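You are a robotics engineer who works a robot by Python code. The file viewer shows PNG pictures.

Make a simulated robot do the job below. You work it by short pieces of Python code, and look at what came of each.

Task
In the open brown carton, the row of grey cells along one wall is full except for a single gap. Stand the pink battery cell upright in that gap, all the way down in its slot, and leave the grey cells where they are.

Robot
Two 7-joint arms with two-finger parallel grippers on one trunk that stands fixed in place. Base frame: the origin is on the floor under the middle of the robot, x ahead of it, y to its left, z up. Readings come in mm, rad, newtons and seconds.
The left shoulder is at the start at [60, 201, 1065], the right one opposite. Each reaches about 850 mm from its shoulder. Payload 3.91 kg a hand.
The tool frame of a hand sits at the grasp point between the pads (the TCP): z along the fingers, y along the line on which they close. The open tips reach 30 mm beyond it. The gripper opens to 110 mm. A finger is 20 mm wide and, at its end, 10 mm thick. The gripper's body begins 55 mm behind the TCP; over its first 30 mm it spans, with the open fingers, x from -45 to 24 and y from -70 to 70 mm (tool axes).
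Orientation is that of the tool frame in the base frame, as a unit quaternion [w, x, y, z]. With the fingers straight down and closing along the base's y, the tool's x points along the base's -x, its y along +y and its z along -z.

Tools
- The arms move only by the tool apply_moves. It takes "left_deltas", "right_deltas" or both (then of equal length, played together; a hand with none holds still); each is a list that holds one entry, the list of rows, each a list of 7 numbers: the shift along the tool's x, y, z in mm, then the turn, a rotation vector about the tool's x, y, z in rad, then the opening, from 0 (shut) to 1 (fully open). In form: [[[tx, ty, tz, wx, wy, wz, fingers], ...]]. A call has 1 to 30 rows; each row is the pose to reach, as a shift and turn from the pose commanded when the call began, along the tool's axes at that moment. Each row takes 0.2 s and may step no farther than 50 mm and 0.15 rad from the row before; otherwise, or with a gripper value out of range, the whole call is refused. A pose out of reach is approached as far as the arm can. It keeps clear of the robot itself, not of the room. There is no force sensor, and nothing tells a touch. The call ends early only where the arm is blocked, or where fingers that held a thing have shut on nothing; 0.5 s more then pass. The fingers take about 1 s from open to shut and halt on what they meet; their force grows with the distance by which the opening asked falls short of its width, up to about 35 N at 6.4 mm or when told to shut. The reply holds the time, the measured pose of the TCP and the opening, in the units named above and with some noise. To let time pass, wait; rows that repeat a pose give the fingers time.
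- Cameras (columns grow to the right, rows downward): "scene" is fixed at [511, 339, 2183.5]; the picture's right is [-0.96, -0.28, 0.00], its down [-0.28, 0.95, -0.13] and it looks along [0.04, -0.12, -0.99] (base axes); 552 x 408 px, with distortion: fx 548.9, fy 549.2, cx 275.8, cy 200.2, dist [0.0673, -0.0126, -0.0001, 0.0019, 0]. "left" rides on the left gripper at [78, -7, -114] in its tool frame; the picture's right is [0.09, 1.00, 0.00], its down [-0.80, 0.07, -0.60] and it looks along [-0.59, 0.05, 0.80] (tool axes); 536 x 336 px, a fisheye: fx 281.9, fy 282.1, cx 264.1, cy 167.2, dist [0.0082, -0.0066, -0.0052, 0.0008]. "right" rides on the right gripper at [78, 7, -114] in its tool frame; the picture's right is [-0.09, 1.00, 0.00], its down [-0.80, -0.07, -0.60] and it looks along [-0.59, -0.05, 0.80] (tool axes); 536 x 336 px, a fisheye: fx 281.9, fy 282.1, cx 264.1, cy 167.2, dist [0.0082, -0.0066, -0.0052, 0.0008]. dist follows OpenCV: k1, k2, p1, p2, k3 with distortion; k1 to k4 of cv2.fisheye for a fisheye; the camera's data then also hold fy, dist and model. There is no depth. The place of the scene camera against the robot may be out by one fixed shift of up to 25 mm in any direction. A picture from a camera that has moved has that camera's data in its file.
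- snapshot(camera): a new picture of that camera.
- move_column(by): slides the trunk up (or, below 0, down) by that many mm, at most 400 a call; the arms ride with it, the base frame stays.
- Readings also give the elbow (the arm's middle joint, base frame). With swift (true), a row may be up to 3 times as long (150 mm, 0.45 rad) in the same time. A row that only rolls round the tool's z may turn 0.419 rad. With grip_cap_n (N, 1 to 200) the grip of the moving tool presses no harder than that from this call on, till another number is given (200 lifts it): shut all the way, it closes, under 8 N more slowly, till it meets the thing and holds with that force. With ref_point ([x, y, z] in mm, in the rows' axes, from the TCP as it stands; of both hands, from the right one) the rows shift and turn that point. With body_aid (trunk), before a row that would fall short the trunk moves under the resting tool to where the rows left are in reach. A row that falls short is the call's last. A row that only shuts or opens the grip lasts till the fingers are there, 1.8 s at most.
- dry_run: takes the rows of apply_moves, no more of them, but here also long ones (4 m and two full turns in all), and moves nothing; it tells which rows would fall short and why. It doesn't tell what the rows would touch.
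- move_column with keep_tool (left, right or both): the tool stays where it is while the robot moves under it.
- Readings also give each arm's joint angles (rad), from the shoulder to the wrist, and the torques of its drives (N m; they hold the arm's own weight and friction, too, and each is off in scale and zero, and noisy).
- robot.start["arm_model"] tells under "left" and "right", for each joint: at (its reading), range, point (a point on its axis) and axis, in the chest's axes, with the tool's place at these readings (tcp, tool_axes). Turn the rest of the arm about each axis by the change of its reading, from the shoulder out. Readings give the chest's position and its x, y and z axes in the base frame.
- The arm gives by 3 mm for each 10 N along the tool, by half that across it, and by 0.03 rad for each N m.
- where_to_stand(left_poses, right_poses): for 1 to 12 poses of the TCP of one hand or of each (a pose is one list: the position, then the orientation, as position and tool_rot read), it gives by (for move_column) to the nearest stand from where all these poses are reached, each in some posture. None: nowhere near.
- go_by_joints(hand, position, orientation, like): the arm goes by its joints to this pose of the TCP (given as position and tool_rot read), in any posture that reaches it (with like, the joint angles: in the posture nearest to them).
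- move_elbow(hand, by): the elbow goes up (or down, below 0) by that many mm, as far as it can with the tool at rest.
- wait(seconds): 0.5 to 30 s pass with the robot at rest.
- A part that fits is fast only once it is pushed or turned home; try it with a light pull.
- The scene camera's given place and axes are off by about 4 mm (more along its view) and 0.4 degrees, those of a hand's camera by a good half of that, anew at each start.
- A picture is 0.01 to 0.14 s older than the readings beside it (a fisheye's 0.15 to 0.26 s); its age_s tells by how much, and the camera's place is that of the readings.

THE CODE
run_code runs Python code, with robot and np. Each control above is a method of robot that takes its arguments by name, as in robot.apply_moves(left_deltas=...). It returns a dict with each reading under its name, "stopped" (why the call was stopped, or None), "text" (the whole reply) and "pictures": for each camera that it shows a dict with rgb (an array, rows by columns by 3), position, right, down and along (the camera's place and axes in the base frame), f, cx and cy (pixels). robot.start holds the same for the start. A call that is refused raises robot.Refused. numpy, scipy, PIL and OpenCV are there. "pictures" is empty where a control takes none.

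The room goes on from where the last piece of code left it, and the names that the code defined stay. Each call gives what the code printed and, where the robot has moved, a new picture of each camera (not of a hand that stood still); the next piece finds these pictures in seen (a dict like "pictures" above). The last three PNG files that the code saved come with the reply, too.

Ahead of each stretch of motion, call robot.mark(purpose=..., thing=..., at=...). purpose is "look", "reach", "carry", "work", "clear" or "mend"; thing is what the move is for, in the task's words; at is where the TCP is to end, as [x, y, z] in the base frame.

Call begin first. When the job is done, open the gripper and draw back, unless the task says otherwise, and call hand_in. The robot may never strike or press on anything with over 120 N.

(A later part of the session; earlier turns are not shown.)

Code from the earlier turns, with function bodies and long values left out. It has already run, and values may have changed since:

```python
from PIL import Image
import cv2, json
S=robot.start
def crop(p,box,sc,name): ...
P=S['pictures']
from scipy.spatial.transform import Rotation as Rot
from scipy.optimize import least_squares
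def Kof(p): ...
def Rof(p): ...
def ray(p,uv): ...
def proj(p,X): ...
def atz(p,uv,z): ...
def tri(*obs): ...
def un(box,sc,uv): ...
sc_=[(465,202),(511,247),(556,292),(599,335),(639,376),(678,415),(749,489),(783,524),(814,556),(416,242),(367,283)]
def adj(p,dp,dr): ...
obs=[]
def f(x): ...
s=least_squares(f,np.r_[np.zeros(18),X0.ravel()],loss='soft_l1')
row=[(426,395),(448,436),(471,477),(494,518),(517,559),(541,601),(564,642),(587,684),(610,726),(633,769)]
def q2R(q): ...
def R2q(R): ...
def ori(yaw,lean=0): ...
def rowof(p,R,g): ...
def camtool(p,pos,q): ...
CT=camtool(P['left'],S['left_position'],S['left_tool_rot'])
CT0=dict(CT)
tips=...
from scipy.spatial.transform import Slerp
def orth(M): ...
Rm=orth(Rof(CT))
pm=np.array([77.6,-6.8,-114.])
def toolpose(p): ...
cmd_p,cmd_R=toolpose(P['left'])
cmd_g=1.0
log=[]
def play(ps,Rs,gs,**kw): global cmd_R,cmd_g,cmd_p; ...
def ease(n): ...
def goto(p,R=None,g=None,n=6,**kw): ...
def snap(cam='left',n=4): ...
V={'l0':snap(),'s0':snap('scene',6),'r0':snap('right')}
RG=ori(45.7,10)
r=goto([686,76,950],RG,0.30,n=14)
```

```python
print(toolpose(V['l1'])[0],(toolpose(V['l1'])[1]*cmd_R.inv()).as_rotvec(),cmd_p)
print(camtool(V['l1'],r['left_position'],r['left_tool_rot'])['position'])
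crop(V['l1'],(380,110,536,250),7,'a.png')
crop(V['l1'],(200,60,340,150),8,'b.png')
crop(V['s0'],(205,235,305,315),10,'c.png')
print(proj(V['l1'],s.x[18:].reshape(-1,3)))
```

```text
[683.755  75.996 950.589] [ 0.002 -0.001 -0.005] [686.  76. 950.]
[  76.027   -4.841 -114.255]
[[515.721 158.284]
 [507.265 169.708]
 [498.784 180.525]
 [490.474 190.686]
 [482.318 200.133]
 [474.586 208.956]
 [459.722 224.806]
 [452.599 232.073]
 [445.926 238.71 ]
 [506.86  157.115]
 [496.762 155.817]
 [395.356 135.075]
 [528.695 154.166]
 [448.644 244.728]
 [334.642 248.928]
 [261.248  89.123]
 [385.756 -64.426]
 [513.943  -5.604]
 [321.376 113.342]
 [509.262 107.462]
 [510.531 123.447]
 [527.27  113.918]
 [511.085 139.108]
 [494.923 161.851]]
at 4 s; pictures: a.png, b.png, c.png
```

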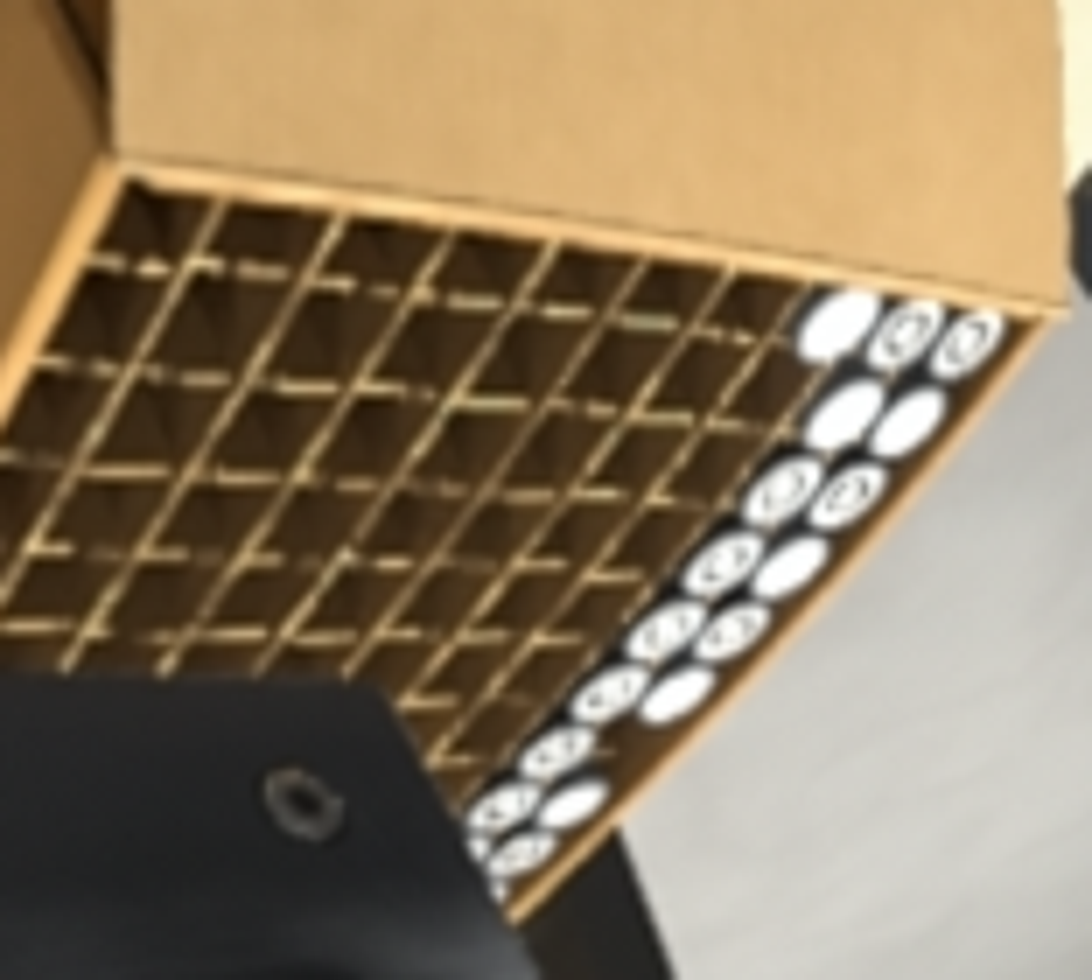

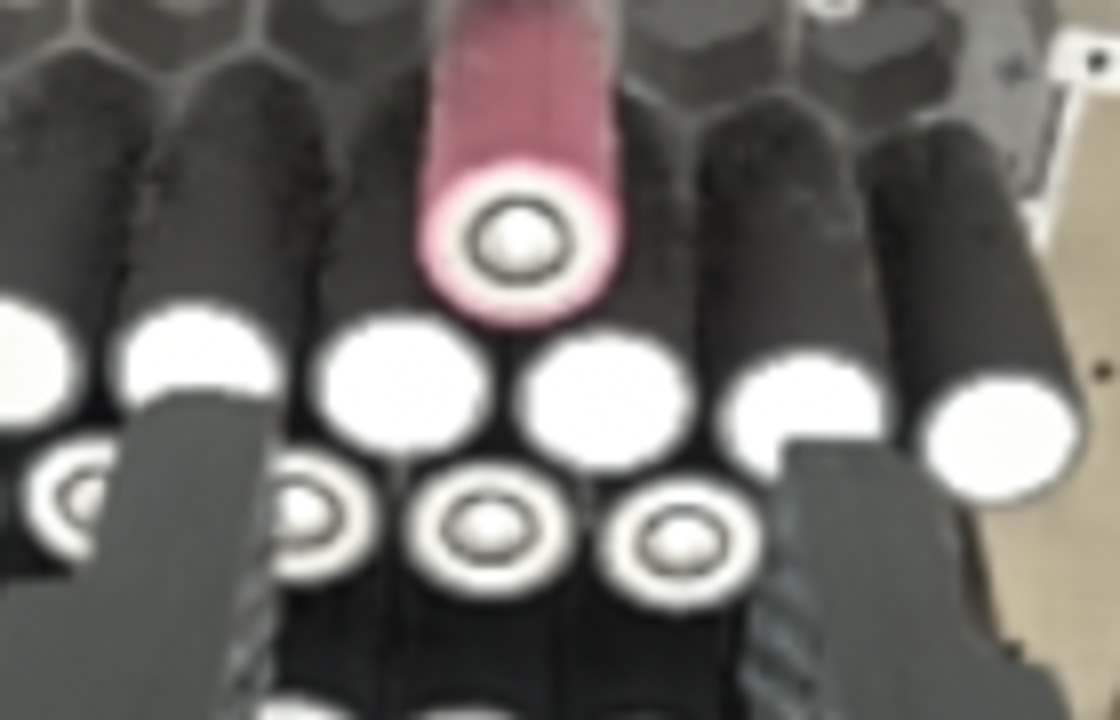

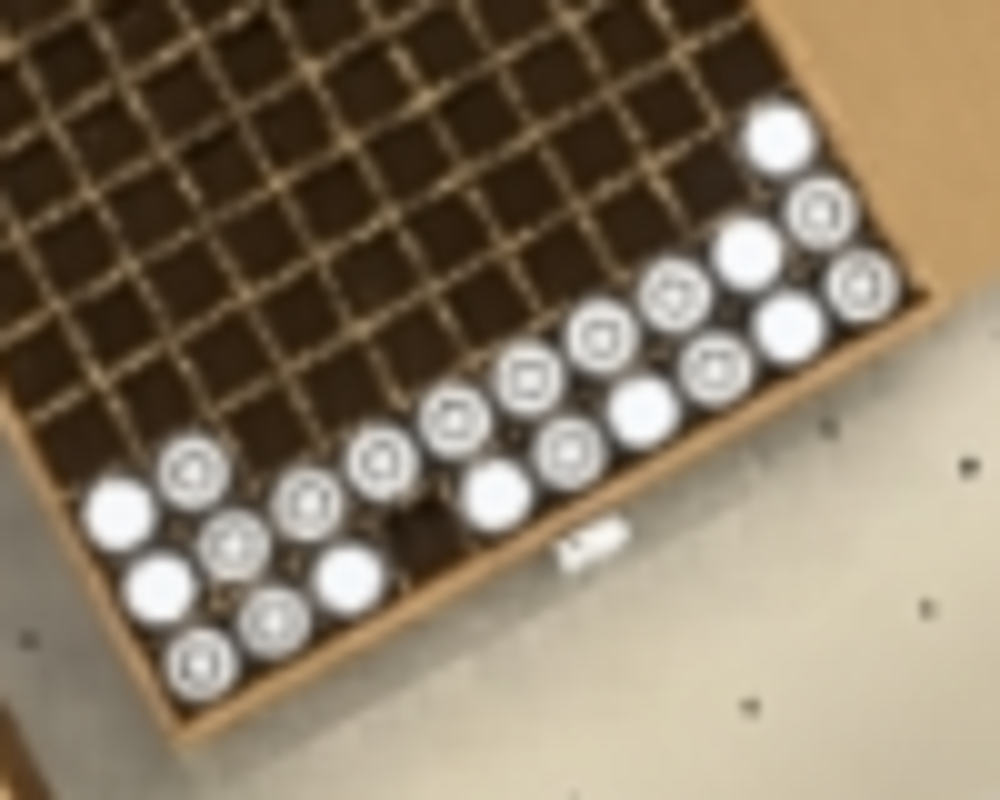

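```python
O=[]  # (view, kind, idx, uv, sigma)
def add(v,kind,box,sc,d,sg=.25):
    for k,u in d.items(): O.append((v,kind,k,un(box,sc,u),sg))
idx=[(0,0),(1,0),(2,0),(3,0),(4,0),(5,0),(7,0),(8,0),(9,0),(0,1),(0,2)]
add('l0','c',(160,80),5,dict(zip(idx,sc_)))
add('l0','c',(160,80),5,{(1,1):(461,287),(2,1):(506,329),(3,1):(549,370),(4,1):(590,410),(5,1):(627,448),(6,1):(664,485),(7,1):(700,519),(8,1):(734,552),(9,1):(766,585),(8,2):(689,580)})
add('s0','c',(205,235),10,{(0,0):(862,286),(1,0):(789,328),(2,0):(716,369),(3,0):(643,410),(4,0):(569,452),(5,0):(496,495),(7,0):(348,578),(8,0):(274,621),(9,0):(200,664),(0,1):(820,213),(1,1):(747,254),(2,1):(674,295),(3,1):(601,337),(4,1):(528,379),(5,1):(454,420),(6,1):(381,462),(7,1):(307,503),(8,1):(234,546),(9,1):(160,588),(0,2):(778,139),(8,2):(193,472),(9,2):(119,514)})
add('l1','c',(380,110),7,{(0,0):(967,342),(1,0):(908,422),(2,0):(849,496),(3,0):(790,567),(4,0):(732,633),(5,0):(676,695),(7,0):(571,804),(8,0):(521,853),(0,1):(905,335),(1,1):(844,414),(2,1):(783,491),(3,1):(723,564),(4,1):(665,632),(5,1):(610,694),(6,1):(556,752),(0,2):(837,324)},.4)
add('s0','t',(140,40),6,{(i-6.5,1):u for i,u in enumerate(row)})
add('s0','t',(140,40),6,{(0,2):(539,684),(1,2):(562,725),(2,2):(585,768)})
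add('l1','t',(200,60),8,{(-.5,1):(401,385),(.5,1):(605,402),(2.5,1):(1000,439),(0,2):(490,528),(1,2):(683,543)})
add('l1','t',(0,0),2,{(-2.5,1):(400,210),(-3.5,1):(351,208),(-4.5,1):(304,207),(-5.5,1):(260,206),(-6.5,1):(220,206)},.5)
add('l1','p',(200,60),8,{0:(520,241)});add('s0','p',(140,40),6,{0:(612,645)});add('r0','p',(410,100),7,{0:(391,507)},.6)
add('r0','t',(410,100),7,{(2.5,1):(517,437)},.6)
for j,o in enumerate(obs[11:15]):
    for k,u in o.items(): O.append((k[0]+'0','k',j,u,.7))
add('l1','k',(380,110),7,{0:(112,163),1:(1053,313)},.7)
for X,u in tips.items(): O.append(('l0','f',X,u,.4))
add('l1','f',(200,60),8,{(10,-17,30):(276,393),(10,17,30):(783,438)},.7)
def leftcam(m):
    return adj(dict(CT,position=pm,right=Rm[:,0],down=Rm[:,1],along=Rm[:,2]),m[:3],m[3:6])
def unpack(x):
    D=dict(sc=x[0:6],rc=x[6:12],m=x[12:18],car=x[18:24],tr=x[24:30],pk=x[30:33],k=x[33:41].reshape(4,2),kz=x[41],fw=x[42],fz=x[43])
    D['v']={v:x[44+6*i:50+6*i] for i,v in enumerate(LV)};return D
def tp(D,v):
    p,R=toolpose(V[v]);e=D['v'][v];return p+e[:3],Rot.from_rotvec(e[3:])*R
def camof(D,v):
    if v=='s0':return adj(V[v],D['sc'][:3],D['sc'][3:])
    if v=='r0':return adj(V[v],D['rc'][:3],D['rc'][3:])
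    c=leftcam(D['m']);p,R=tp(D,v);c['position']=p+R.apply(c['position'])
    for k in('right','down','along'):c[k]=R.apply(c[k])
    return c
def pt(D,kind,k):
    if kind=='c':
        c=D['car'];u=np.array([np.cos(c[3]),np.sin(c[3]),0]);w=np.array([u[1],-u[0],0]);return c[:3]+(k[0]-6)*c[4]*u+k[1]*c[5]*w
    if kind=='t':
        c=D['tr'];u=np.array([np.cos(c[3]),np.sin(c[3]),0]);w=np.array([-u[1],u[0],0]);return c[:3]+k[0]*c[4]*w+k[1]*c[5]*u
    if kind=='p':return D['pk']
    if kind=='k':return np.r_[D['k'][k],D['kz']]
def fb(x):
    D=unpack(x);C={v:camof(D,v) for v in ['s0','r0']+LV};r=[];ct=leftcam(D['m'])
    for v,kind,k,u,sg in O:
        q=proj(ct,[k[0]/10*D['fw'],k[1],D['fz']]) if kind=='f' else proj(C[v],pt(D,kind,k))
        r+=list((q-u)/sg)
    r+=list(D['sc']/[14,14,14,.005,.005,.005])+list(D['rc']/[2,2,2,.004,.004,.004])+list(D['m']/[2,2,2,.004,.004,.004])
    for v in LV:r+=list(D['v'][v]/[.8,.8,.8,.002,.002,.002])
    r+=[(D['fw']-10)/.5,(D['fz']-30)/.7,(D['pk'][2]-D['tr'][2])/.5]
    return np.array(r)
LV=['l0','l1']
x0=np.r_[s.x[0:6],np.zeros(12),581.8,406.2,872,.806,20,20,694.8,84.4,864,.8,19.8,17.1,694.8,84.4,864,s.x[18:].reshape(-1,3)[11:15,:2].ravel(),877,10,30,np.zeros(12)]
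def solve(x0):
    b=least_squares(fb,x0,loss='soft_l1',x_scale='jac');D=unpack(b.x)
    print(b.cost,len(b.fun));[print(k,v) for k,v in D.items()]
    print('big',[(O[i//2][:3],round(b.fun[i],1)) for i in range(2*len(O)) if abs(b.fun[i])>2])
    return b,D
b,D=solve(x0)
p,R=tp(D,'l1');print(p,R.inv().apply(D['pk']-p))
```

```text
22.23942945366301 239
sc [15.596  4.886 -4.954  0.001 -0.001  0.003]
rc [-0.923  1.559  0.346  0.003  0.     0.003]
m [-1.443 -0.222  2.114  0.    -0.005 -0.001]
car [581.414 405.895 872.611   0.805  19.78   19.896]
tr [693.638  85.322 868.157   0.797  19.698  16.741]
pk [693.248  85.178 867.965]
k [[628.108 179.009]
 [481.389 319.151]
 [622.302 465.902]
 [765.967 326.138]]
kz 876.5740442888797
fw 9.385671959477273
fz 29.817966050574302
v {'l0': array([ 0.023,  0.164, -0.063,  0.   ,  0.   , -0.   ]), 'l1': array([ 0.078, -0.42 ,  0.023,  0.   , -0.001,  0.   ])}
big []
[683.833  75.576 950.612] [ 1.32  -0.017 83.723]
at 4 s; pictures: none, as the robot has not moved
```

```python
U=np.array([np.cos(.797),np.sin(.797),0]);Wd=np.array([-U[1],U[0],0])
def tcp_for_tip(tip,R): return np.array(tip)-30*R.as_matrix()[:,2]
grasp=tcp_for_tip(D['pk']-4*U+[0,0,-12],R);print(grasp)
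robot.mark(purpose='reach',thing='pink battery cell',at=[float(v) for v in grasp])
r=goto(cmd_p+(grasp+[0,0,21]-p),n=6)
V['l2']=snap();print(toolpose(V['l2'])[0],cmd_p)
crop(V['l2'],(190,70,350,180),7,'a.png')
```

```text
[686.756  78.54  885.496]
stopped None {'clock': 5.4, 'left_position': [686.8, 76.0, 904.9], 'left_tool_rot': [0.081, -0.384, 0.919, 0.035], 'left_gripper_width': 34.0, 'left_joint angles': [-0.293, 1.297, -0.133, 0.613, -0.384, 1.253, 1.152], 'left_joint torques': [-7.61, -21.29, 0.42, -5.99, -0.2, -0.14, 0.09], 'chest position': [2.6, -1.5, 1065.0]}
[685.127  77.64  905.404] [688.924  78.965 905.884]
at 5 s; pictures: scene, left, a.png
```

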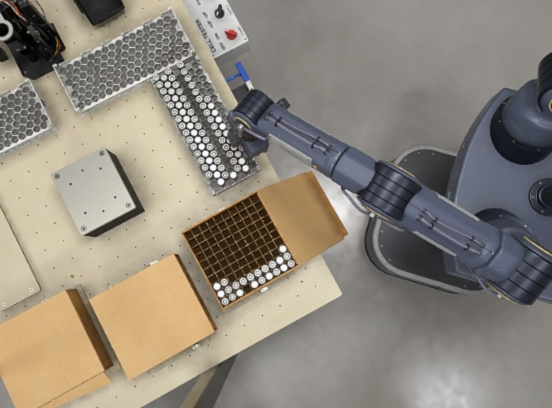

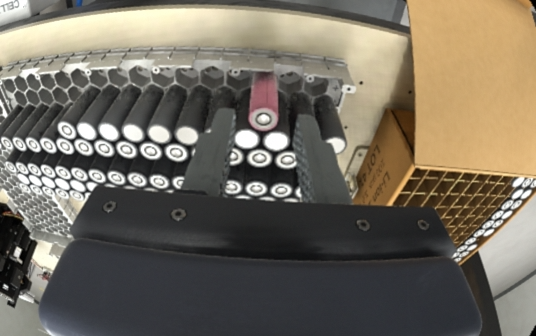

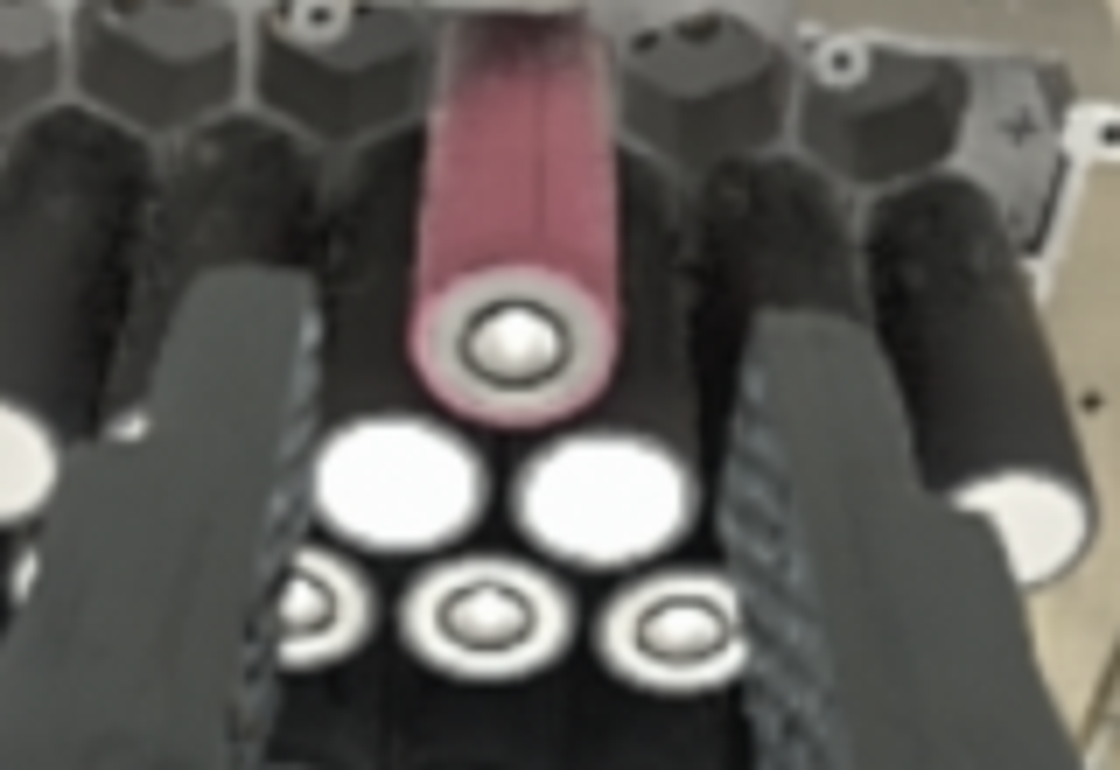

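```python
add('l2','p',(190,70),7,{0:(516,344)})
add('l2','t',(190,70),7,{(-.5,1):(398,484),(.5,1):(604,499),(0,2):(487,617),(1,2):(684,631)})
add('l2','t',(0,0),1,{(-2.5,1):(186.5,135),(-3.5,1):(159,133.5),(-4.5,1):(133.5,132.5),(-5.5,1):(109.5,131.5),(-6.5,1):(87,130.5)},.7)
LV.append('l2');b,D=solve(np.r_[b.x,np.zeros(6)])
p,R=tp(D,'l2');tip=p+R.apply([0,0,30]);e=D['pk']-tip;print(p,e@U,e@Wd,e[2],(R*RG.inv()).as_rotvec())
def overlay(v,box,sc,polys,name,cam=None):
    im=np.array(Image.fromarray(V[v]['rgb']).crop(box).resize(((box[2]-box[0])*sc,(box[3]-box[1])*sc),Image.BICUBIC));c=cam or camof(D,v)
    for X,col in polys:
        q=(proj(c,X)-box[:2]+.5)*sc-.5;cv2.polylines(im,[np.round(q*16).astype(np.int32)],True,col,1,cv2.LINE_AA,4)
    Image.fromarray(im).save(name)
def circ(c,r,R=None):
    t=np.linspace(0,2*np.pi,48,endpoint=False);o=r*np.c_[np.cos(t),np.sin(t),0*t];return c+(o if R is None else R.apply(o))
pl=[(circ(D['pk'],9.15),(0,255,0)),(circ(D['pk']-[0,0,65],9.15),(0,255,0))]+[(circ(pt(D,'t',(i,1)),9.15),(0,255,255)) for i in(-.5,.5)]
for sg in(-1,1): pl.append((p+R.apply([[10,sg*17,30],[-10,sg*17,30],[-10,sg*27,30],[10,sg*27,30]]),(255,255,0)))
overlay('l2',(190,50,350,180),7,pl,'a.png')
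```

```text
29.41024928325092 265
sc [15.331  4.801 -5.168  0.001 -0.001  0.003]
rc [-1.095  1.36   0.146  0.002  0.001  0.003]
m [-1.576 -0.175  2.041  0.001 -0.004 -0.001]
car [581.245 405.851 871.719   0.805  19.792  19.912]
tr [693.479  85.089 867.068   0.797  19.717  16.732]
pk [693.11   84.866 866.852]
k [[627.874 178.747]
 [481.126 319.087]
 [622.163 465.888]
 [765.819 325.982]]
kz 875.7037454164766
fw 9.38159415589997
fz 29.821228908572618
v {'l0': array([-0.176,  0.161, -0.25 ,  0.   ,  0.001, -0.   ]), 'l1': array([-0.151, -0.811, -0.768,  0.001, -0.   ,  0.   ]), 'l2': array([ 0.527,  0.225,  4.109, -0.   , -0.   , -0.   ])}
big []
[685.654  77.865 909.513] 4.94459221411643 -0.4602772018861088 -13.127465726699143 [ 0.003 -0.    -0.005]
at 5 s; pictures: a.png
```

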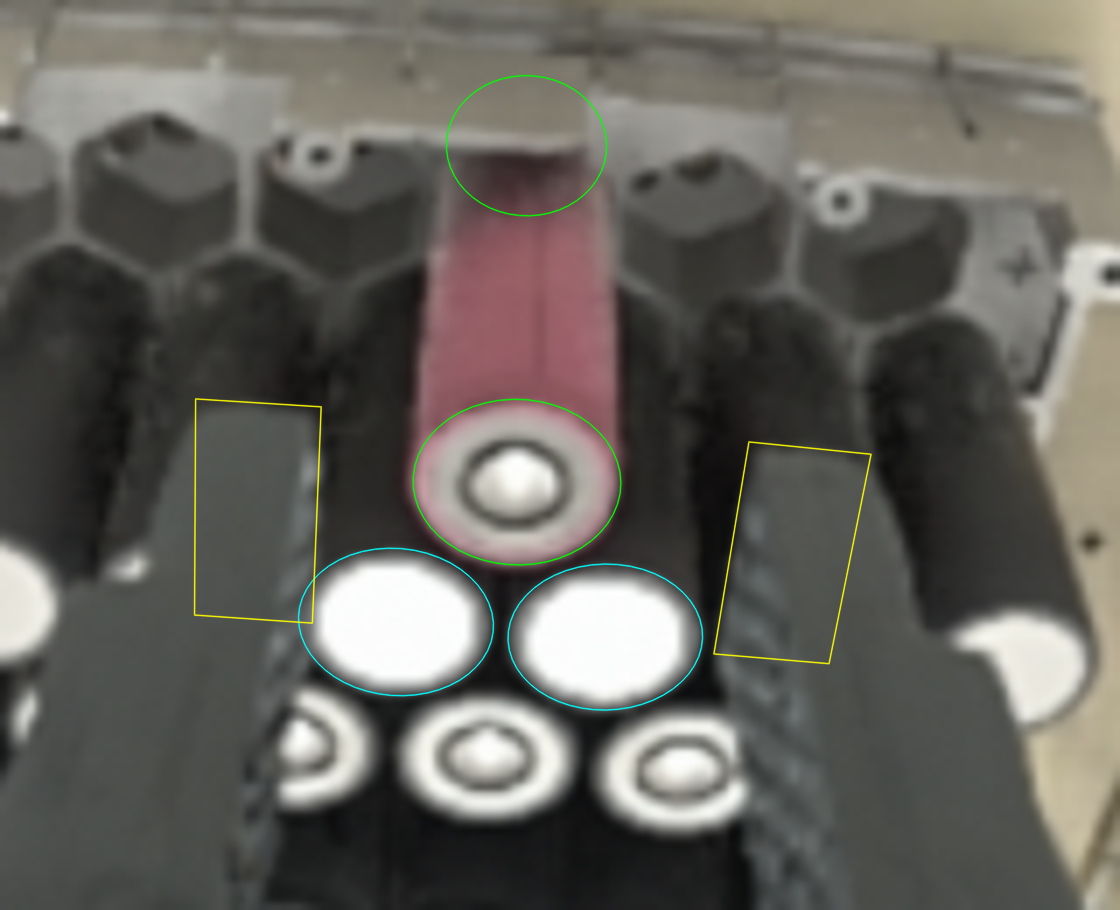

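```python
from scipy import ndimage as ndi
def samp(v,uv,ch=None):
    im=V[v]['f32'];g=im.mean(2) if ch is None else ch(im)
    return ndi.map_coordinates(g,[uv[:,1],uv[:,0]],order=3,mode='nearest')
def refine(v,X,cam=None):
    cam=cam or camof(D,v);X=np.array(X,float)
    t=np.linspace(0,2*np.pi,36,endpoint=False);rr=np.arange(5.8,10.0,.1)
    for it in range(3):
        G=X+np.stack([np.outer(np.cos(t),rr),np.outer(np.sin(t),rr),np.zeros((36,len(rr)))],-1)
        I=samp(v,proj(cam,G.reshape(-1,3))).reshape(36,-1);d=-np.gradient(I,axis=1);k=d.argmax(1);e=rr[k]
        q=np.c_[e*np.cos(t),e*np.sin(t)]
        o=least_squares(lambda a:(np.linalg.norm(q-a[:2],axis=1)-a[2])/.1,[0,0,8],loss='cauchy');X[:2]+=o.x[:2]
    return proj(cam,X),X,o.x[2],np.mean(np.abs(o.fun)<3)
cand={'l1':[(i+.5,1) for i in(-8,-7,-6,-5,-4,-3,-1,0,2)]+[(i,2) for i in(-8,-7,-6,-5,-4,-3,0,1)],
      'l2':[(i+.5,1) for i in(-8,-7,-6,-5,-4,-3,-1,0)]+[(i,2) for i in(-8,-7,-6,-5,-4,-3,0)]}
O[:]=[o for o in O if not(o[0] in cand and o[1]=='t')]
for v,L in cand.items():
    for k in L:
        u,X,rad,ok=refine(v,pt(D,'t',k));print(v,k,u,X-pt(D,'t',k),round(rad,2),round(ok,2))
        if ok>.75:O.append((v,'t',k,u,.2))
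b,D=solve(b.x)
p,R=tp(D,'l2');tip=p+R.apply([0,0,30]);e=D['pk']-tip;print(p,e@U,e@Wd,e[2],(R*RG.inv()).as_rotvec())
```

```text
l1 (-7.5, 1) [ 90.766 102.78 ] [ 0.164 -0.126  0.   ] 8.14 0.83
l1 (-6.5, 1) [109.577 103.05 ] [0.537 0.044 0.   ] 7.75 0.75
l1 (-5.5, 1) [130.143 102.871] [0.114 0.029 0.   ] 7.46 0.78
l1 (-4.5, 1) [151.937 103.594] [0.397 0.23  0.   ] 7.61 0.67
l1 (-3.5, 1) [174.925 104.043] [0.284 0.045 0.   ] 7.46 0.81
l1 (-2.5, 1) [199.13  105.053] [0.285 0.081 0.   ] 7.34 0.83
l1 (-0.5, 1) [250.235 108.098] [-0.103  0.507  0.   ] 8.02 0.64
l1 (0.5, 1) [275.373 110.057] [0.075 0.362 0.   ] 7.97 0.75
l1 (2.5, 1) [324.544 114.479] [0.094 0.022 0.   ] 7.35 1.0
l1 (-8, 2) [ 87.392 118.141] [0.245 0.142 0.   ] 8.55 0.75
l1 (-7, 2) [104.969 118.402] [0.326 0.053 0.   ] 8.3 0.86
l1 (-6, 2) [123.932 118.787] [ 0.347 -0.034  0.   ] 8.12 0.86
l1 (-5, 2) [144.425 119.555] [0.407 0.137 0.   ] 7.98 0.89
l1 (-4, 2) [166.065 120.216] [0.243 0.054 0.   ] 8.02 0.97
l1 (-3, 2) [188.633 121.212] [ 0.28  -0.039  0.   ] 8.02 0.94
l1 (0, 2) [260.405 125.694] [ 0.342 -0.072  0.   ] 8.24 0.69
l1 (1, 2) [284.663 127.647] [0.307 0.035 0.   ] 8.1 0.75
l2 (-7.5, 1) [ 66.282 130.313] [ 0.703 -0.486  0.   ] 8.69 0.83
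l2 (-6.5, 1) [ 85.836 131.06 ] [ 1.134 -0.612  0.   ] 8.33 0.58
l2 (-5.5, 1) [108.589 132.11 ] [0.873 0.028 0.   ] 7.89 0.53
l2 (-4.5, 1) [132.669 132.694] [ 0.548 -0.138  0.   ] 7.46 0.61
l2 (-3.5, 1) [158.641 133.859] [ 0.565 -0.181  0.   ] 7.45 0.78
l2 (-2.5, 1) [186.656 135.318] [ 0.43  -0.048  0.   ] 7.42 0.81
l2 (-0.5, 1) [246.142 139.033] [0.146 0.263 0.   ] 7.58 0.69
l2 (0.5, 1) [275.961 141.411] [0.313 0.385 0.   ] 7.71 0.58
l2 (-8, 2) [ 64.5   145.962] [ 0.808 -0.407  0.   ] 8.88 0.86
l2 (-7, 2) [ 82.974 146.98 ] [ 0.855 -0.437  0.   ] 8.74 0.78
l2 (-6, 2) [103.212 147.956] [ 0.76  -0.593  0.   ] 8.32 0.69
l2 (-5, 2) [125.787 149.456] [ 0.71  -0.269  0.   ] 8.1 0.86
l2 (-4, 2) [150.271 151.117] [0.592 0.112 0.   ] 7.94 0.89
l2 (-3, 2) [176.008 152.699] [0.501 0.168 0.   ] 7.96 0.81
l2 (0, 2) [258.836 158.042] [0.397 0.06  0.   ] 8.2 0.78
30.007815210624752 265
sc [15.329  4.916 -4.566  0.001 -0.001  0.003]
rc [-1.094  1.337  0.131  0.002  0.001  0.003]
m [-1.566 -0.206  2.057  0.    -0.004 -0.001]
car [581.335 405.858 871.668   0.805  19.8    19.918]
tr [693.499  84.863 867.126   0.796  19.721  16.811]
pk [693.025  84.698 866.837]
k [[627.886 178.657]
 [481.16  319.079]
 [622.279 465.91 ]
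 [765.96  325.913]]
kz 875.6659347249515
fw 9.381756000019454
fz 29.825464595702705
v {'l0': array([-0.196,  0.125, -0.232,  0.   ,  0.   , -0.   ]), 'l1': array([-0.207, -0.951, -0.797,  0.001, -0.   , -0.   ]), 'l2': array([ 0.664,  0.319,  3.59 ,  0.   , -0.   ,  0.   ])}
big []
[685.791  77.959 908.993] 4.600745862473695 -0.49280699369781306 -12.623726445019884 [ 0.003 -0.    -0.005]
at 5 s; pictures: none, as the robot has not moved
```

```python
import time
time.sleep(.5)
V['l2b']=snap();print(toolpose(V['l2b'])[0],V['l2b']['age_s'],V['l2']['age_s'])
print(np.abs(V['l2b']['f32']-V['l2']['f32']).mean())
for k in [(-8,2),(-4,2),(0,2)]:
    print(refine('l2b',pt(D,'t',k),camof(D,'l2'))[0],refine('l2',pt(D,'t',k))[0])
crop(V['l2b'],(0,0,536,336),2,'a.png')
crop(V['l2b'],(400,140,536,280),7,'b.png')
```

```text
[685.127  77.64  905.404] 0.217 0.217
0.90278935
[ 64.501 145.913] [ 64.499 145.935]
[150.237 151.152] [150.215 151.12 ]
[258.828 158.079] [258.797 158.07 ]
at 5 s; pictures: a.png, b.png
```

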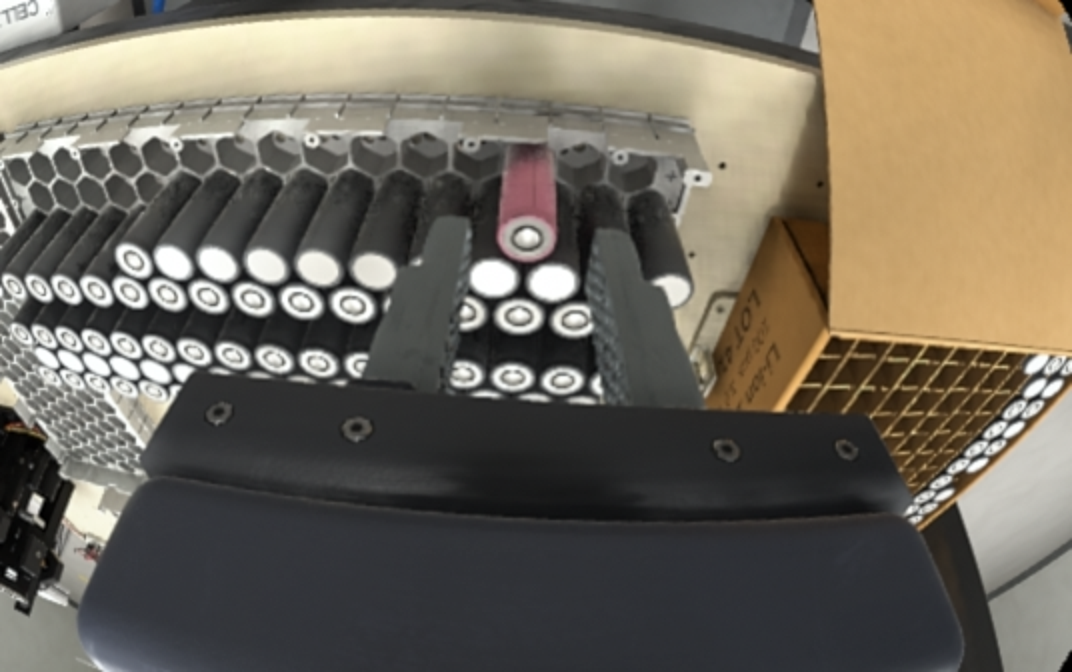

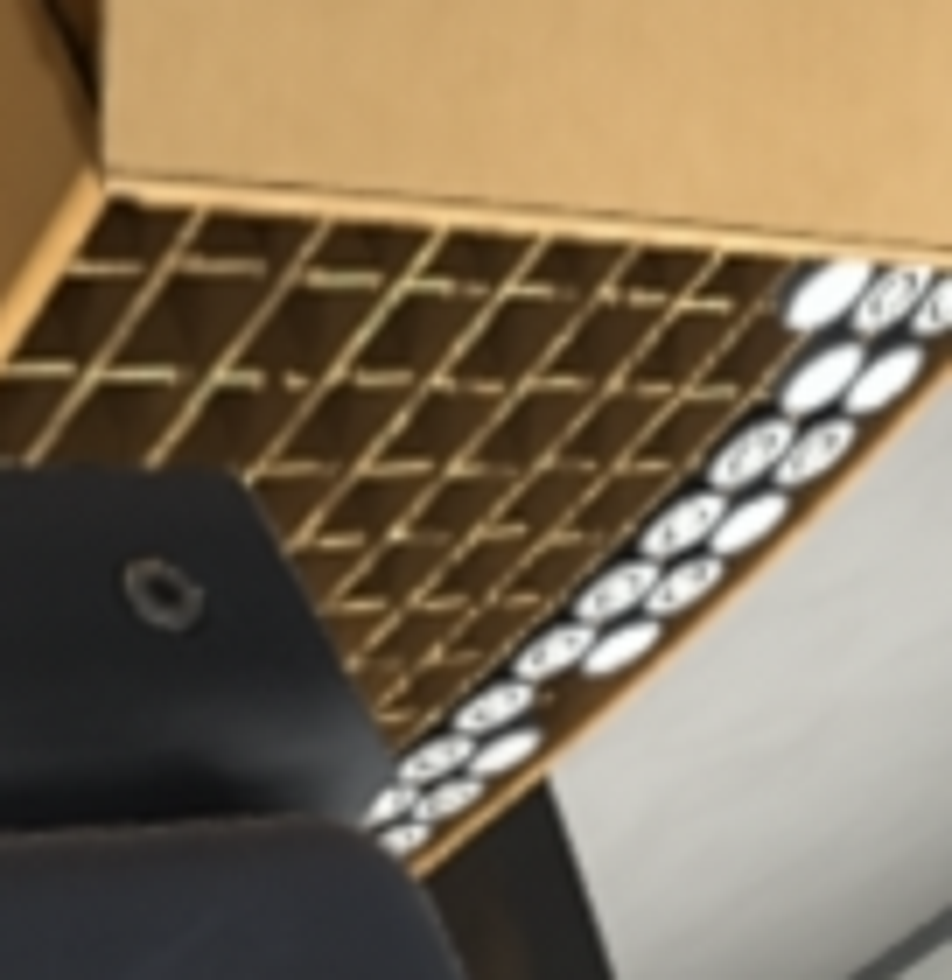

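```python
w=robot.wait(seconds=.5);print(w['clock'],w['left_position'])
V['l3']=snap();print(toolpose(V['l3'])[0])
for k in [(-8,2),(-4,2),(0,2)]:
    print(refine('l3',pt(D,'t',k),camof(D,'l2'))[0],refine('l2',pt(D,'t',k))[0])
crop(V['l3'],(190,70,350,180),7,'a.png')
```

```text
5.9 [686.8, 76.1, 905.3]
[685.135  77.738 905.807]
[ 63.011 148.223] [ 64.499 145.935]
[148.234 153.823] [150.215 151.12 ]
[258.444 161.409] [258.797 158.07 ]
at 6 s; pictures: scene, a.png
```

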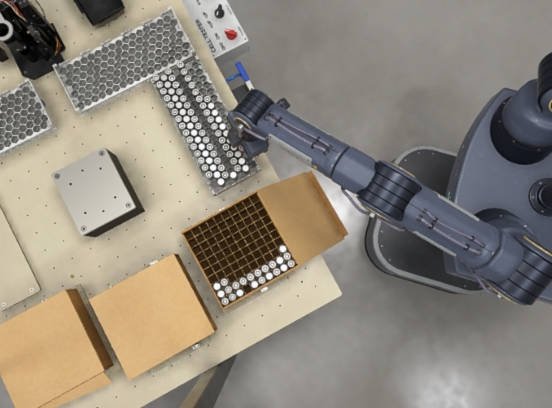

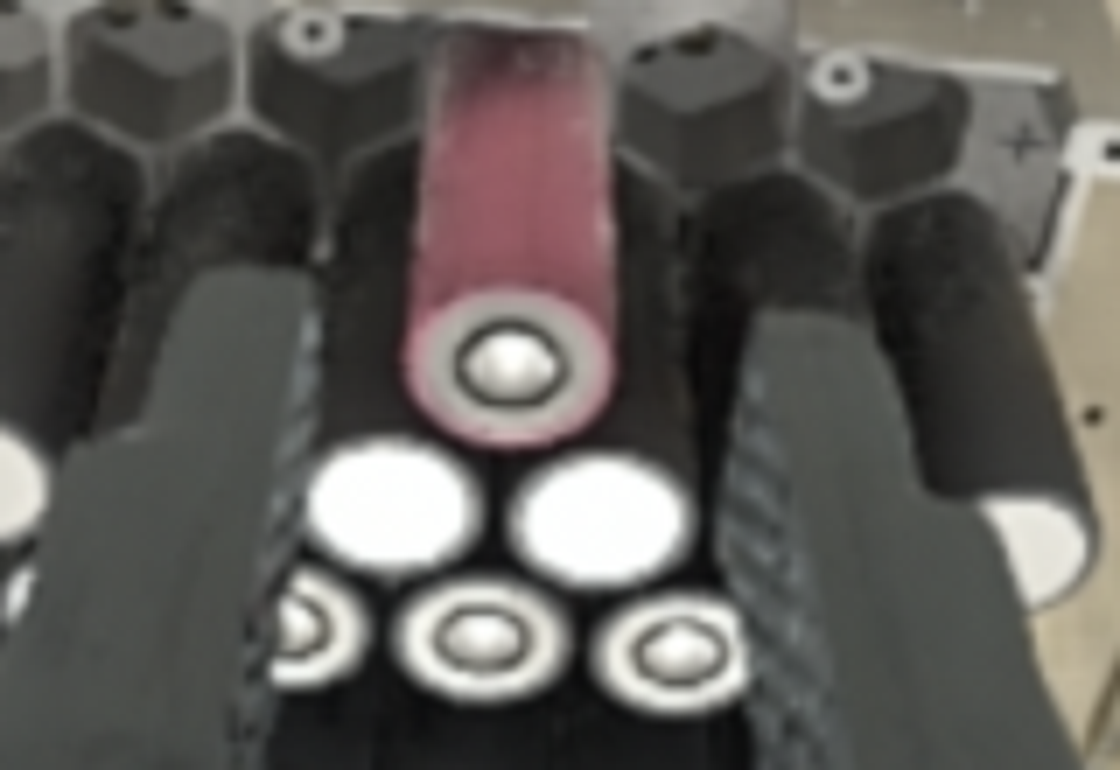

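```python
O[:]=[o for o in O if o[0]!='l2'];LV[-1]='l3';x=b.x.copy();x[-6:]=[.6,.8,-.5,0,0,0];D=unpack(x)
add('l3','p',(190,70),7,{0:(510,366)})
add('l3','t',(190,70),7,{(-.5,1):(390,506),(.5,1):(600,521),(1,2):(681,652)})
for k in cand['l2']:
    u,X,rad,ok=refine('l3',pt(D,'t',k))
    if ok>.75:O.append(('l3','t',k,u,.2))
b,D=solve(x)
p,R=tp(D,'l3');tip=p+R.apply([0,0,30]);e=D['pk']-tip;print(p,e@U,e@Wd,e[2],(R*RG.inv()).as_rotvec())
print([(pt(D,'t',(i,1))-tip)@U for i in(-.5,.5)])
```

```text
27.512841835797598 269
sc [15.077  5.239 -4.384  0.001 -0.002  0.003]
rc [-1.012  1.362  0.2    0.002  0.001  0.003]
m [-1.595 -0.164  2.052  0.001 -0.004 -0.   ]
car [581.31  405.719 871.886   0.805  19.796  19.912]
tr [693.615  84.822 867.477   0.797  19.729  16.724]
pk [693.152  84.603 867.313]
k [[627.918 178.583]
 [481.155 318.954]
 [622.218 465.749]
 [765.986 325.836]]
kz 875.9115208231896
fw 9.380690694327237
fz 29.834549383769545
v {'l0': array([-0.153,  0.065, -0.117,  0.   ,  0.   , -0.   ]), 'l1': array([-0.135, -1.019, -0.431,  0.   , -0.   ,  0.   ]), 'l3': array([ 0.453,  0.414,  0.594,  0.   , -0.   , -0.   ])}
big []
[685.587  78.153 906.401] 4.625216796559651 -0.9259295976110329 -9.555335539748512 [ 0.003 -0.    -0.005]
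[np.float64(21.83279398657093), np.float64(21.825951647152518)]
at 6 s; pictures: none, as the robot has not moved
```

```python
dp=e-4*U+[0,0,-12];print(dp)
robot.mark(purpose='reach',thing='pink battery cell',at=[float(v) for v in p+dp])
tg=cmd_p+dp
ps=[cmd_p+dp*t for t in ease(4)]+[tg]
r=play(ps,[cmd_R]*5,[.3]*4+[0],grip_cap_n=28)
V['l4']=snap();print(toolpose(V['l4'])[0],cmd_p)
crop(V['l4'],(190,60,350,200),7,'a.png')
```

```text
[  1.099  -0.2   -21.555]
stopped None {'clock': 8.5, 'left_position': [688.3, 76.1, 883.7], 'left_tool_rot': [0.08, -0.385, 0.919, 0.034], 'left_gripper_width': 17.2, 'left_joint angles': [-0.281, 1.332, -0.136, 0.606, -0.382, 1.223, 1.155], 'left_joint torques': [-7.41, -19.78, 0.9, -5.78, -0.03, -0.06, 0.05], 'chest position': [2.5, -1.6, 1065.1]}
[687.919  77.546 885.755] [690.023  78.765 884.329]
at 9 s; pictures: scene, left, a.png
```

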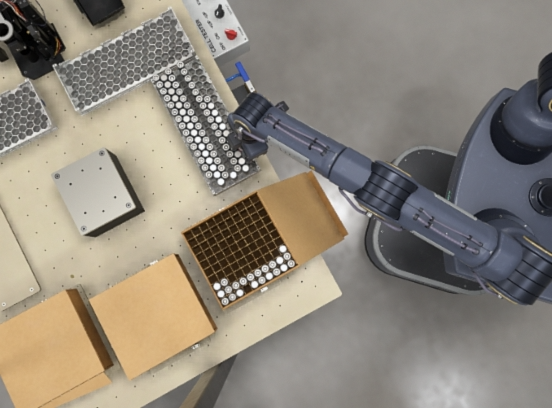

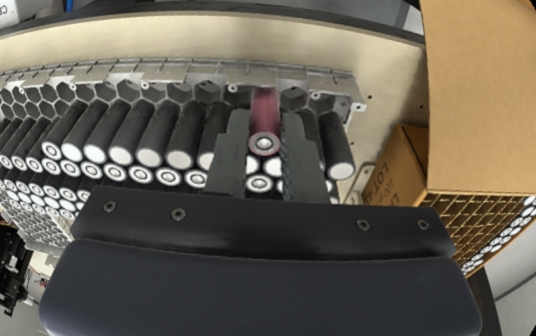

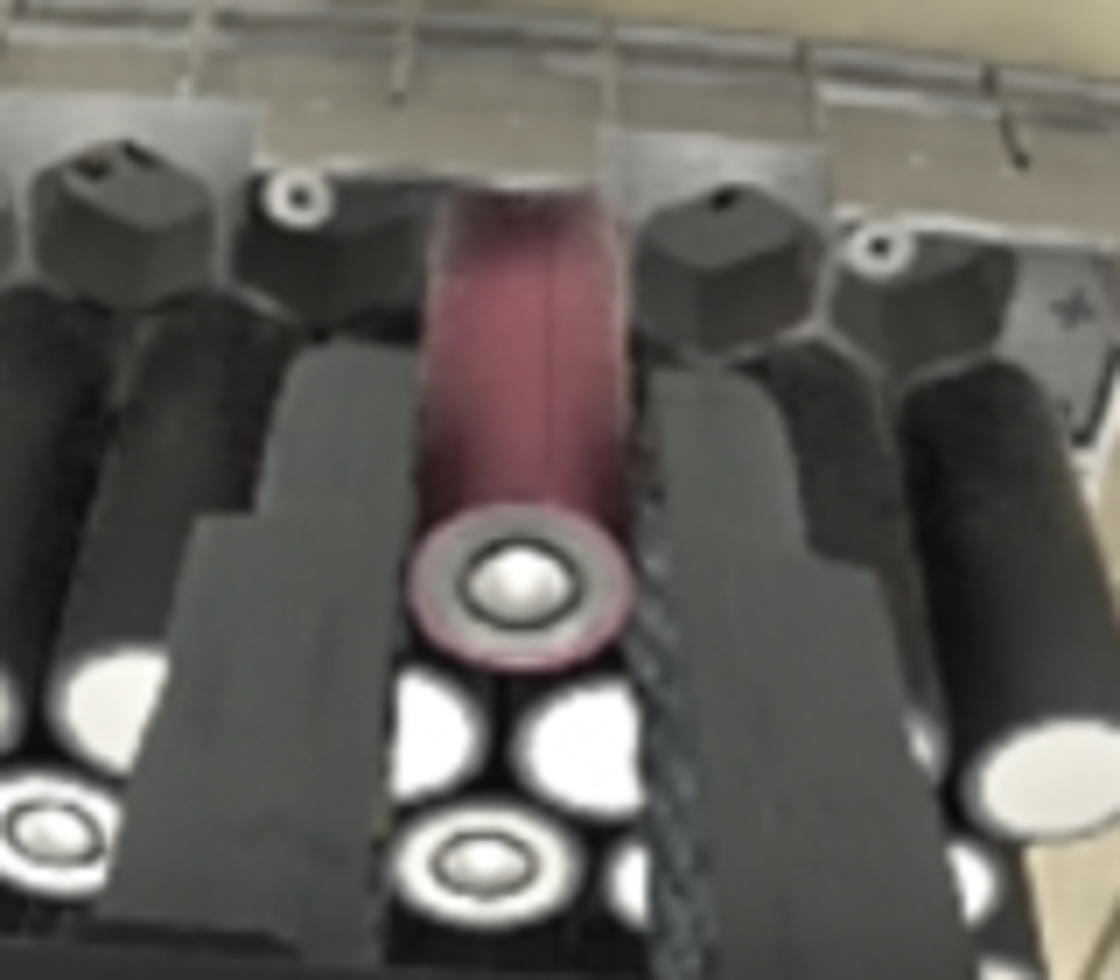

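```python
LV.append('l4');x=np.r_[b.x,p+dp-toolpose(V['l4'])[0],0,0,0];D=unpack(x)
add('l4','t',(190,60),7,{(0,2):(486,864)})
for k in [(i+.5,1) for i in(-8,-7,-6,-5,-4,-3,2)]+[(i,2) for i in(-8,-7,-6,-5,-4)]:
    u,X,rad,ok=refine('l4',pt(D,'t',k))
    if ok>.7:O.append(('l4','t',k,u,.2))
b,D=solve(x)
p4,R4=tp(D,'l4');top=atz(camof(D,'l4'),un((190,60),7,(521,586)),D['pk'][2]);topT=R4.inv().apply(top-p4);botT=R4.inv().apply(D['pk']-[0,0,65]-p4);print(top,topT,botT)
gap=D['car'][:3].copy()
hover=gap+[0,0,35]-R4.apply(botT);dH=hover-p4;print(hover,dH)
robot.mark(purpose='carry',thing='pink battery cell',at=[float(hover[0]),float(hover[1]),909.])
zs=[3,10,21,36,55,75,92,102]
ps=[cmd_p+[0,0,z]-U*min(3,max(0,(z-25)*.08)) for z in zs[:6]]
h0=ps[-1].copy();n=13
for i,t in enumerate(ease(n)):
    q=h0+(cmd_p+dH-h0)*t;q[2]=cmd_p[2]+([92,103,108,110][i] if i<4 else 110+(dH[2]-110)*(i-3)/(n-4));ps.append(q)
r=play(ps,[cmd_R]*len(ps),[0]*len(ps))
robot.wait(seconds=.5)
V['l5']=snap(n=6);print(toolpose(V['l5'])[0],cmd_p)
crop(V['l5'],(190,20,350,170),7,'a.png')
```

```text
34.054352702932995 295
sc [15.347  5.032 -3.847  0.001 -0.002  0.002]
rc [-0.903  1.304  0.224  0.002  0.001  0.003]
m [-1.463  0.054  2.114  0.002 -0.005 -0.   ]
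car [581.659 405.331 872.002   0.804  19.8    19.921]
tr [693.754  84.269 867.831   0.797  19.732  16.737]
pk [693.29   84.059 867.662]
k [[628.164 178.153]
 [481.44  318.585]
 [622.573 465.33 ]
 [766.321 325.32 ]]
kz 876.0712695929653
fw 9.384587400227607
fz 29.83761269203983
v {'l0': array([-0.119, -0.004, -0.066,  0.   ,  0.   , -0.001]), 'l1': array([-0.017, -1.554, -0.14 ,  0.   , -0.   ,  0.   ]), 'l3': array([ 0.65 , -0.093,  0.849,  0.   ,  0.   , -0.001]), 'l4': array([-0.289,  0.972, -0.465, -0.001, -0.001,  0.001])}
big []
[693.1    84.35  867.662] [-4.797  0.203 18.751] [ 6.608 -0.138 82.743]
[576.    399.791 989.63 ] [-111.63   321.273  104.34 ]
stopped None {'clock': 13.4, 'left_position': [577.2, 398.1, 988.5], 'left_tool_rot': [0.079, -0.385, 0.919, 0.034], 'left_gripper_width': 17.2, 'left_joint angles': [0.145, 0.66, -0.157, 1.211, -0.377, 1.056, 0.665], 'left_joint torques': [-6.07, -16.05, 1.45, -5.93, -0.18, -0.16, 0.07], 'chest position': [2.0, 0.2, 1066.3]}
[576.432 399.131 989.477] [578.393 400.037 988.669]
at 14 s; pictures: scene, left, a.png
```

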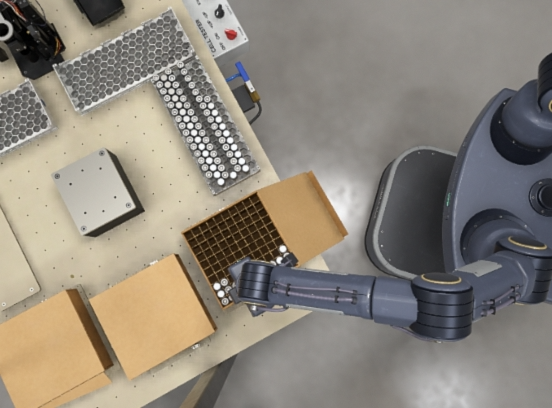

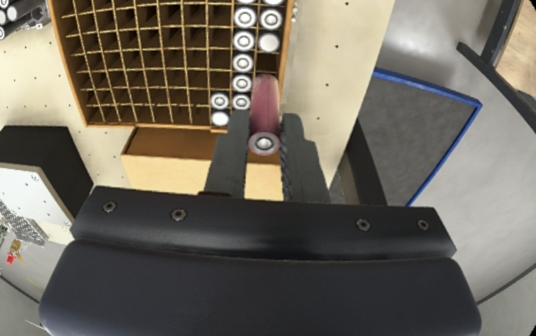

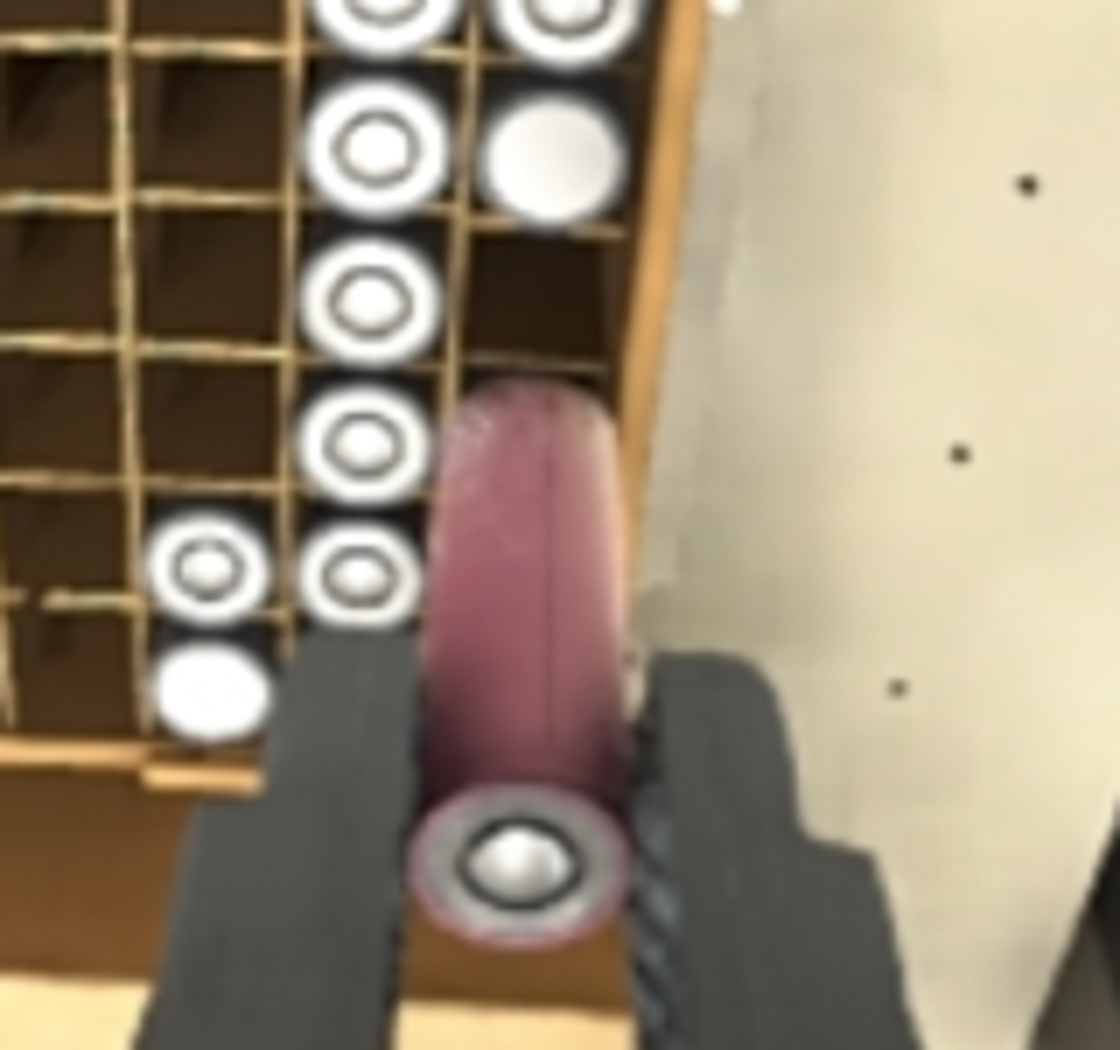

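```python
LV.append('l5');x=np.r_[b.x,np.zeros(6)]
add('l5','c',(190,20),7,{(5,0):(551,160),(5,1):(377,148),(6,1):(370,301),(7,1):(363,445),(8,1):(359,577),(8,2):(209,568),(9,2):(212,692)},.15)
b,D=solve(x)
for k in[(4,0),(4,1)]:
    u,X,rad,ok=refine('l5',pt(D,'c',k));print(k,u,X-pt(D,'c',k),rad,ok);O.append(('l5','c',k,u,.2))
b,D=solve(b.x)
def show(v,name='a.png',box=(215,25,315,165),sc=8,dz=0):
    p,R=tp(D,v);pl=[(circ(p+R.apply(botT),9.15),(0,255,0)),(circ(p+R.apply(topT),9.15),(0,255,0))]
    pl+=[(np.array([pt(D,'c',(6+i,j))+[0,0,dz] for i,j in[(-.5,-.5),(.5,-.5),(.5,.5),(-.5,.5)]]),(0,255,255))]
    pl+=[(circ(pt(D,'c',k),9.15),(255,0,0)) for k in[(5,0),(6,1)]]
    overlay(v,box,sc,pl,name)
    e=D['car'][:3]-(p+R.apply(botT));print('gap - bottom',e@U,e@Wd,e[2],'axis',R.apply(topT-botT))
show('l5')
crop(V['l5'],(40,0,320,140),4,'b.png');crop(V['l5'],(240,30,300,110),14,'c.png')
```

```text
37.87038018028055 315
sc [15.277  5.343 -3.24   0.    -0.002  0.002]
rc [-0.905  1.295  0.225  0.002  0.001  0.003]
m [-1.565  0.022  2.035  0.002 -0.004 -0.   ]
car [581.853 405.548 871.904   0.804  19.815  19.812]
tr [693.86   84.338 867.73    0.797  19.745  16.74 ]
pk [693.395  84.126 867.561]
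k [[628.236 178.308]
 [481.487 318.84 ]
 [622.742 465.618]
 [766.507 325.505]]
kz 875.9787515449315
fw 9.3818681302203
fz 29.820944289725695
v {'l0': array([-0.014,  0.109, -0.026,  0.   , -0.   , -0.001]), 'l1': array([ 0.057, -1.518, -0.124,  0.   , -0.   , -0.   ]), 'l3': array([ 0.696, -0.091,  0.861,  0.   ,  0.   , -0.001]), 'l4': array([-0.243,  0.963, -0.48 , -0.001, -0.001,  0.001]), 'l5': array([-0.249, -0.116, -0.051, -0.   ,  0.   ,  0.   ])}
big []
(4, 0) [270.647  19.085] [-0.087  0.06   0.   ] 7.758633418972819 0.9166666666666666
(4, 1) [244.678  17.514] [-0.056  0.226  0.   ] 7.971521663172228 0.6666666666666666
38.68900379833377 319
sc [15.254  5.436 -3.13   0.    -0.002  0.002]
rc [-0.909  1.293  0.221  0.002  0.001  0.003]
m [-1.586 -0.009  2.023  0.001 -0.004 -0.   ]
car [581.858 405.595 871.856   0.803  19.817  19.81 ]
tr [693.86   84.344 867.705   0.797  19.745  16.739]
pk [693.396  84.131 867.536]
k [[628.229 178.336]
 [481.466 318.892]
 [622.753 465.672]
 [766.523 325.537]]
kz 875.9315689971469
fw 9.381261830401552
fz 29.819863710988304
v {'l0': array([-0.014,  0.126, -0.039,  0.001, -0.   , -0.001]), 'l1': array([ 0.059, -1.506, -0.142,  0.   , -0.   , -0.   ]), 'l3': array([ 0.687, -0.093,  0.853,  0.   ,  0.   , -0.001]), 'l4': array([-0.251,  0.958, -0.492, -0.001, -0.001,  0.001]), 'l5': array([-0.238, -0.131, -0.011, -0.   ,  0.001,  0.001])}
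big []
gap - bottom 1.073718898321039 0.6814255267643545 -34.95203983793044 axis [ 0.009  0.444 64.999]
at 14 s; pictures: a.png, b.png, c.png
```

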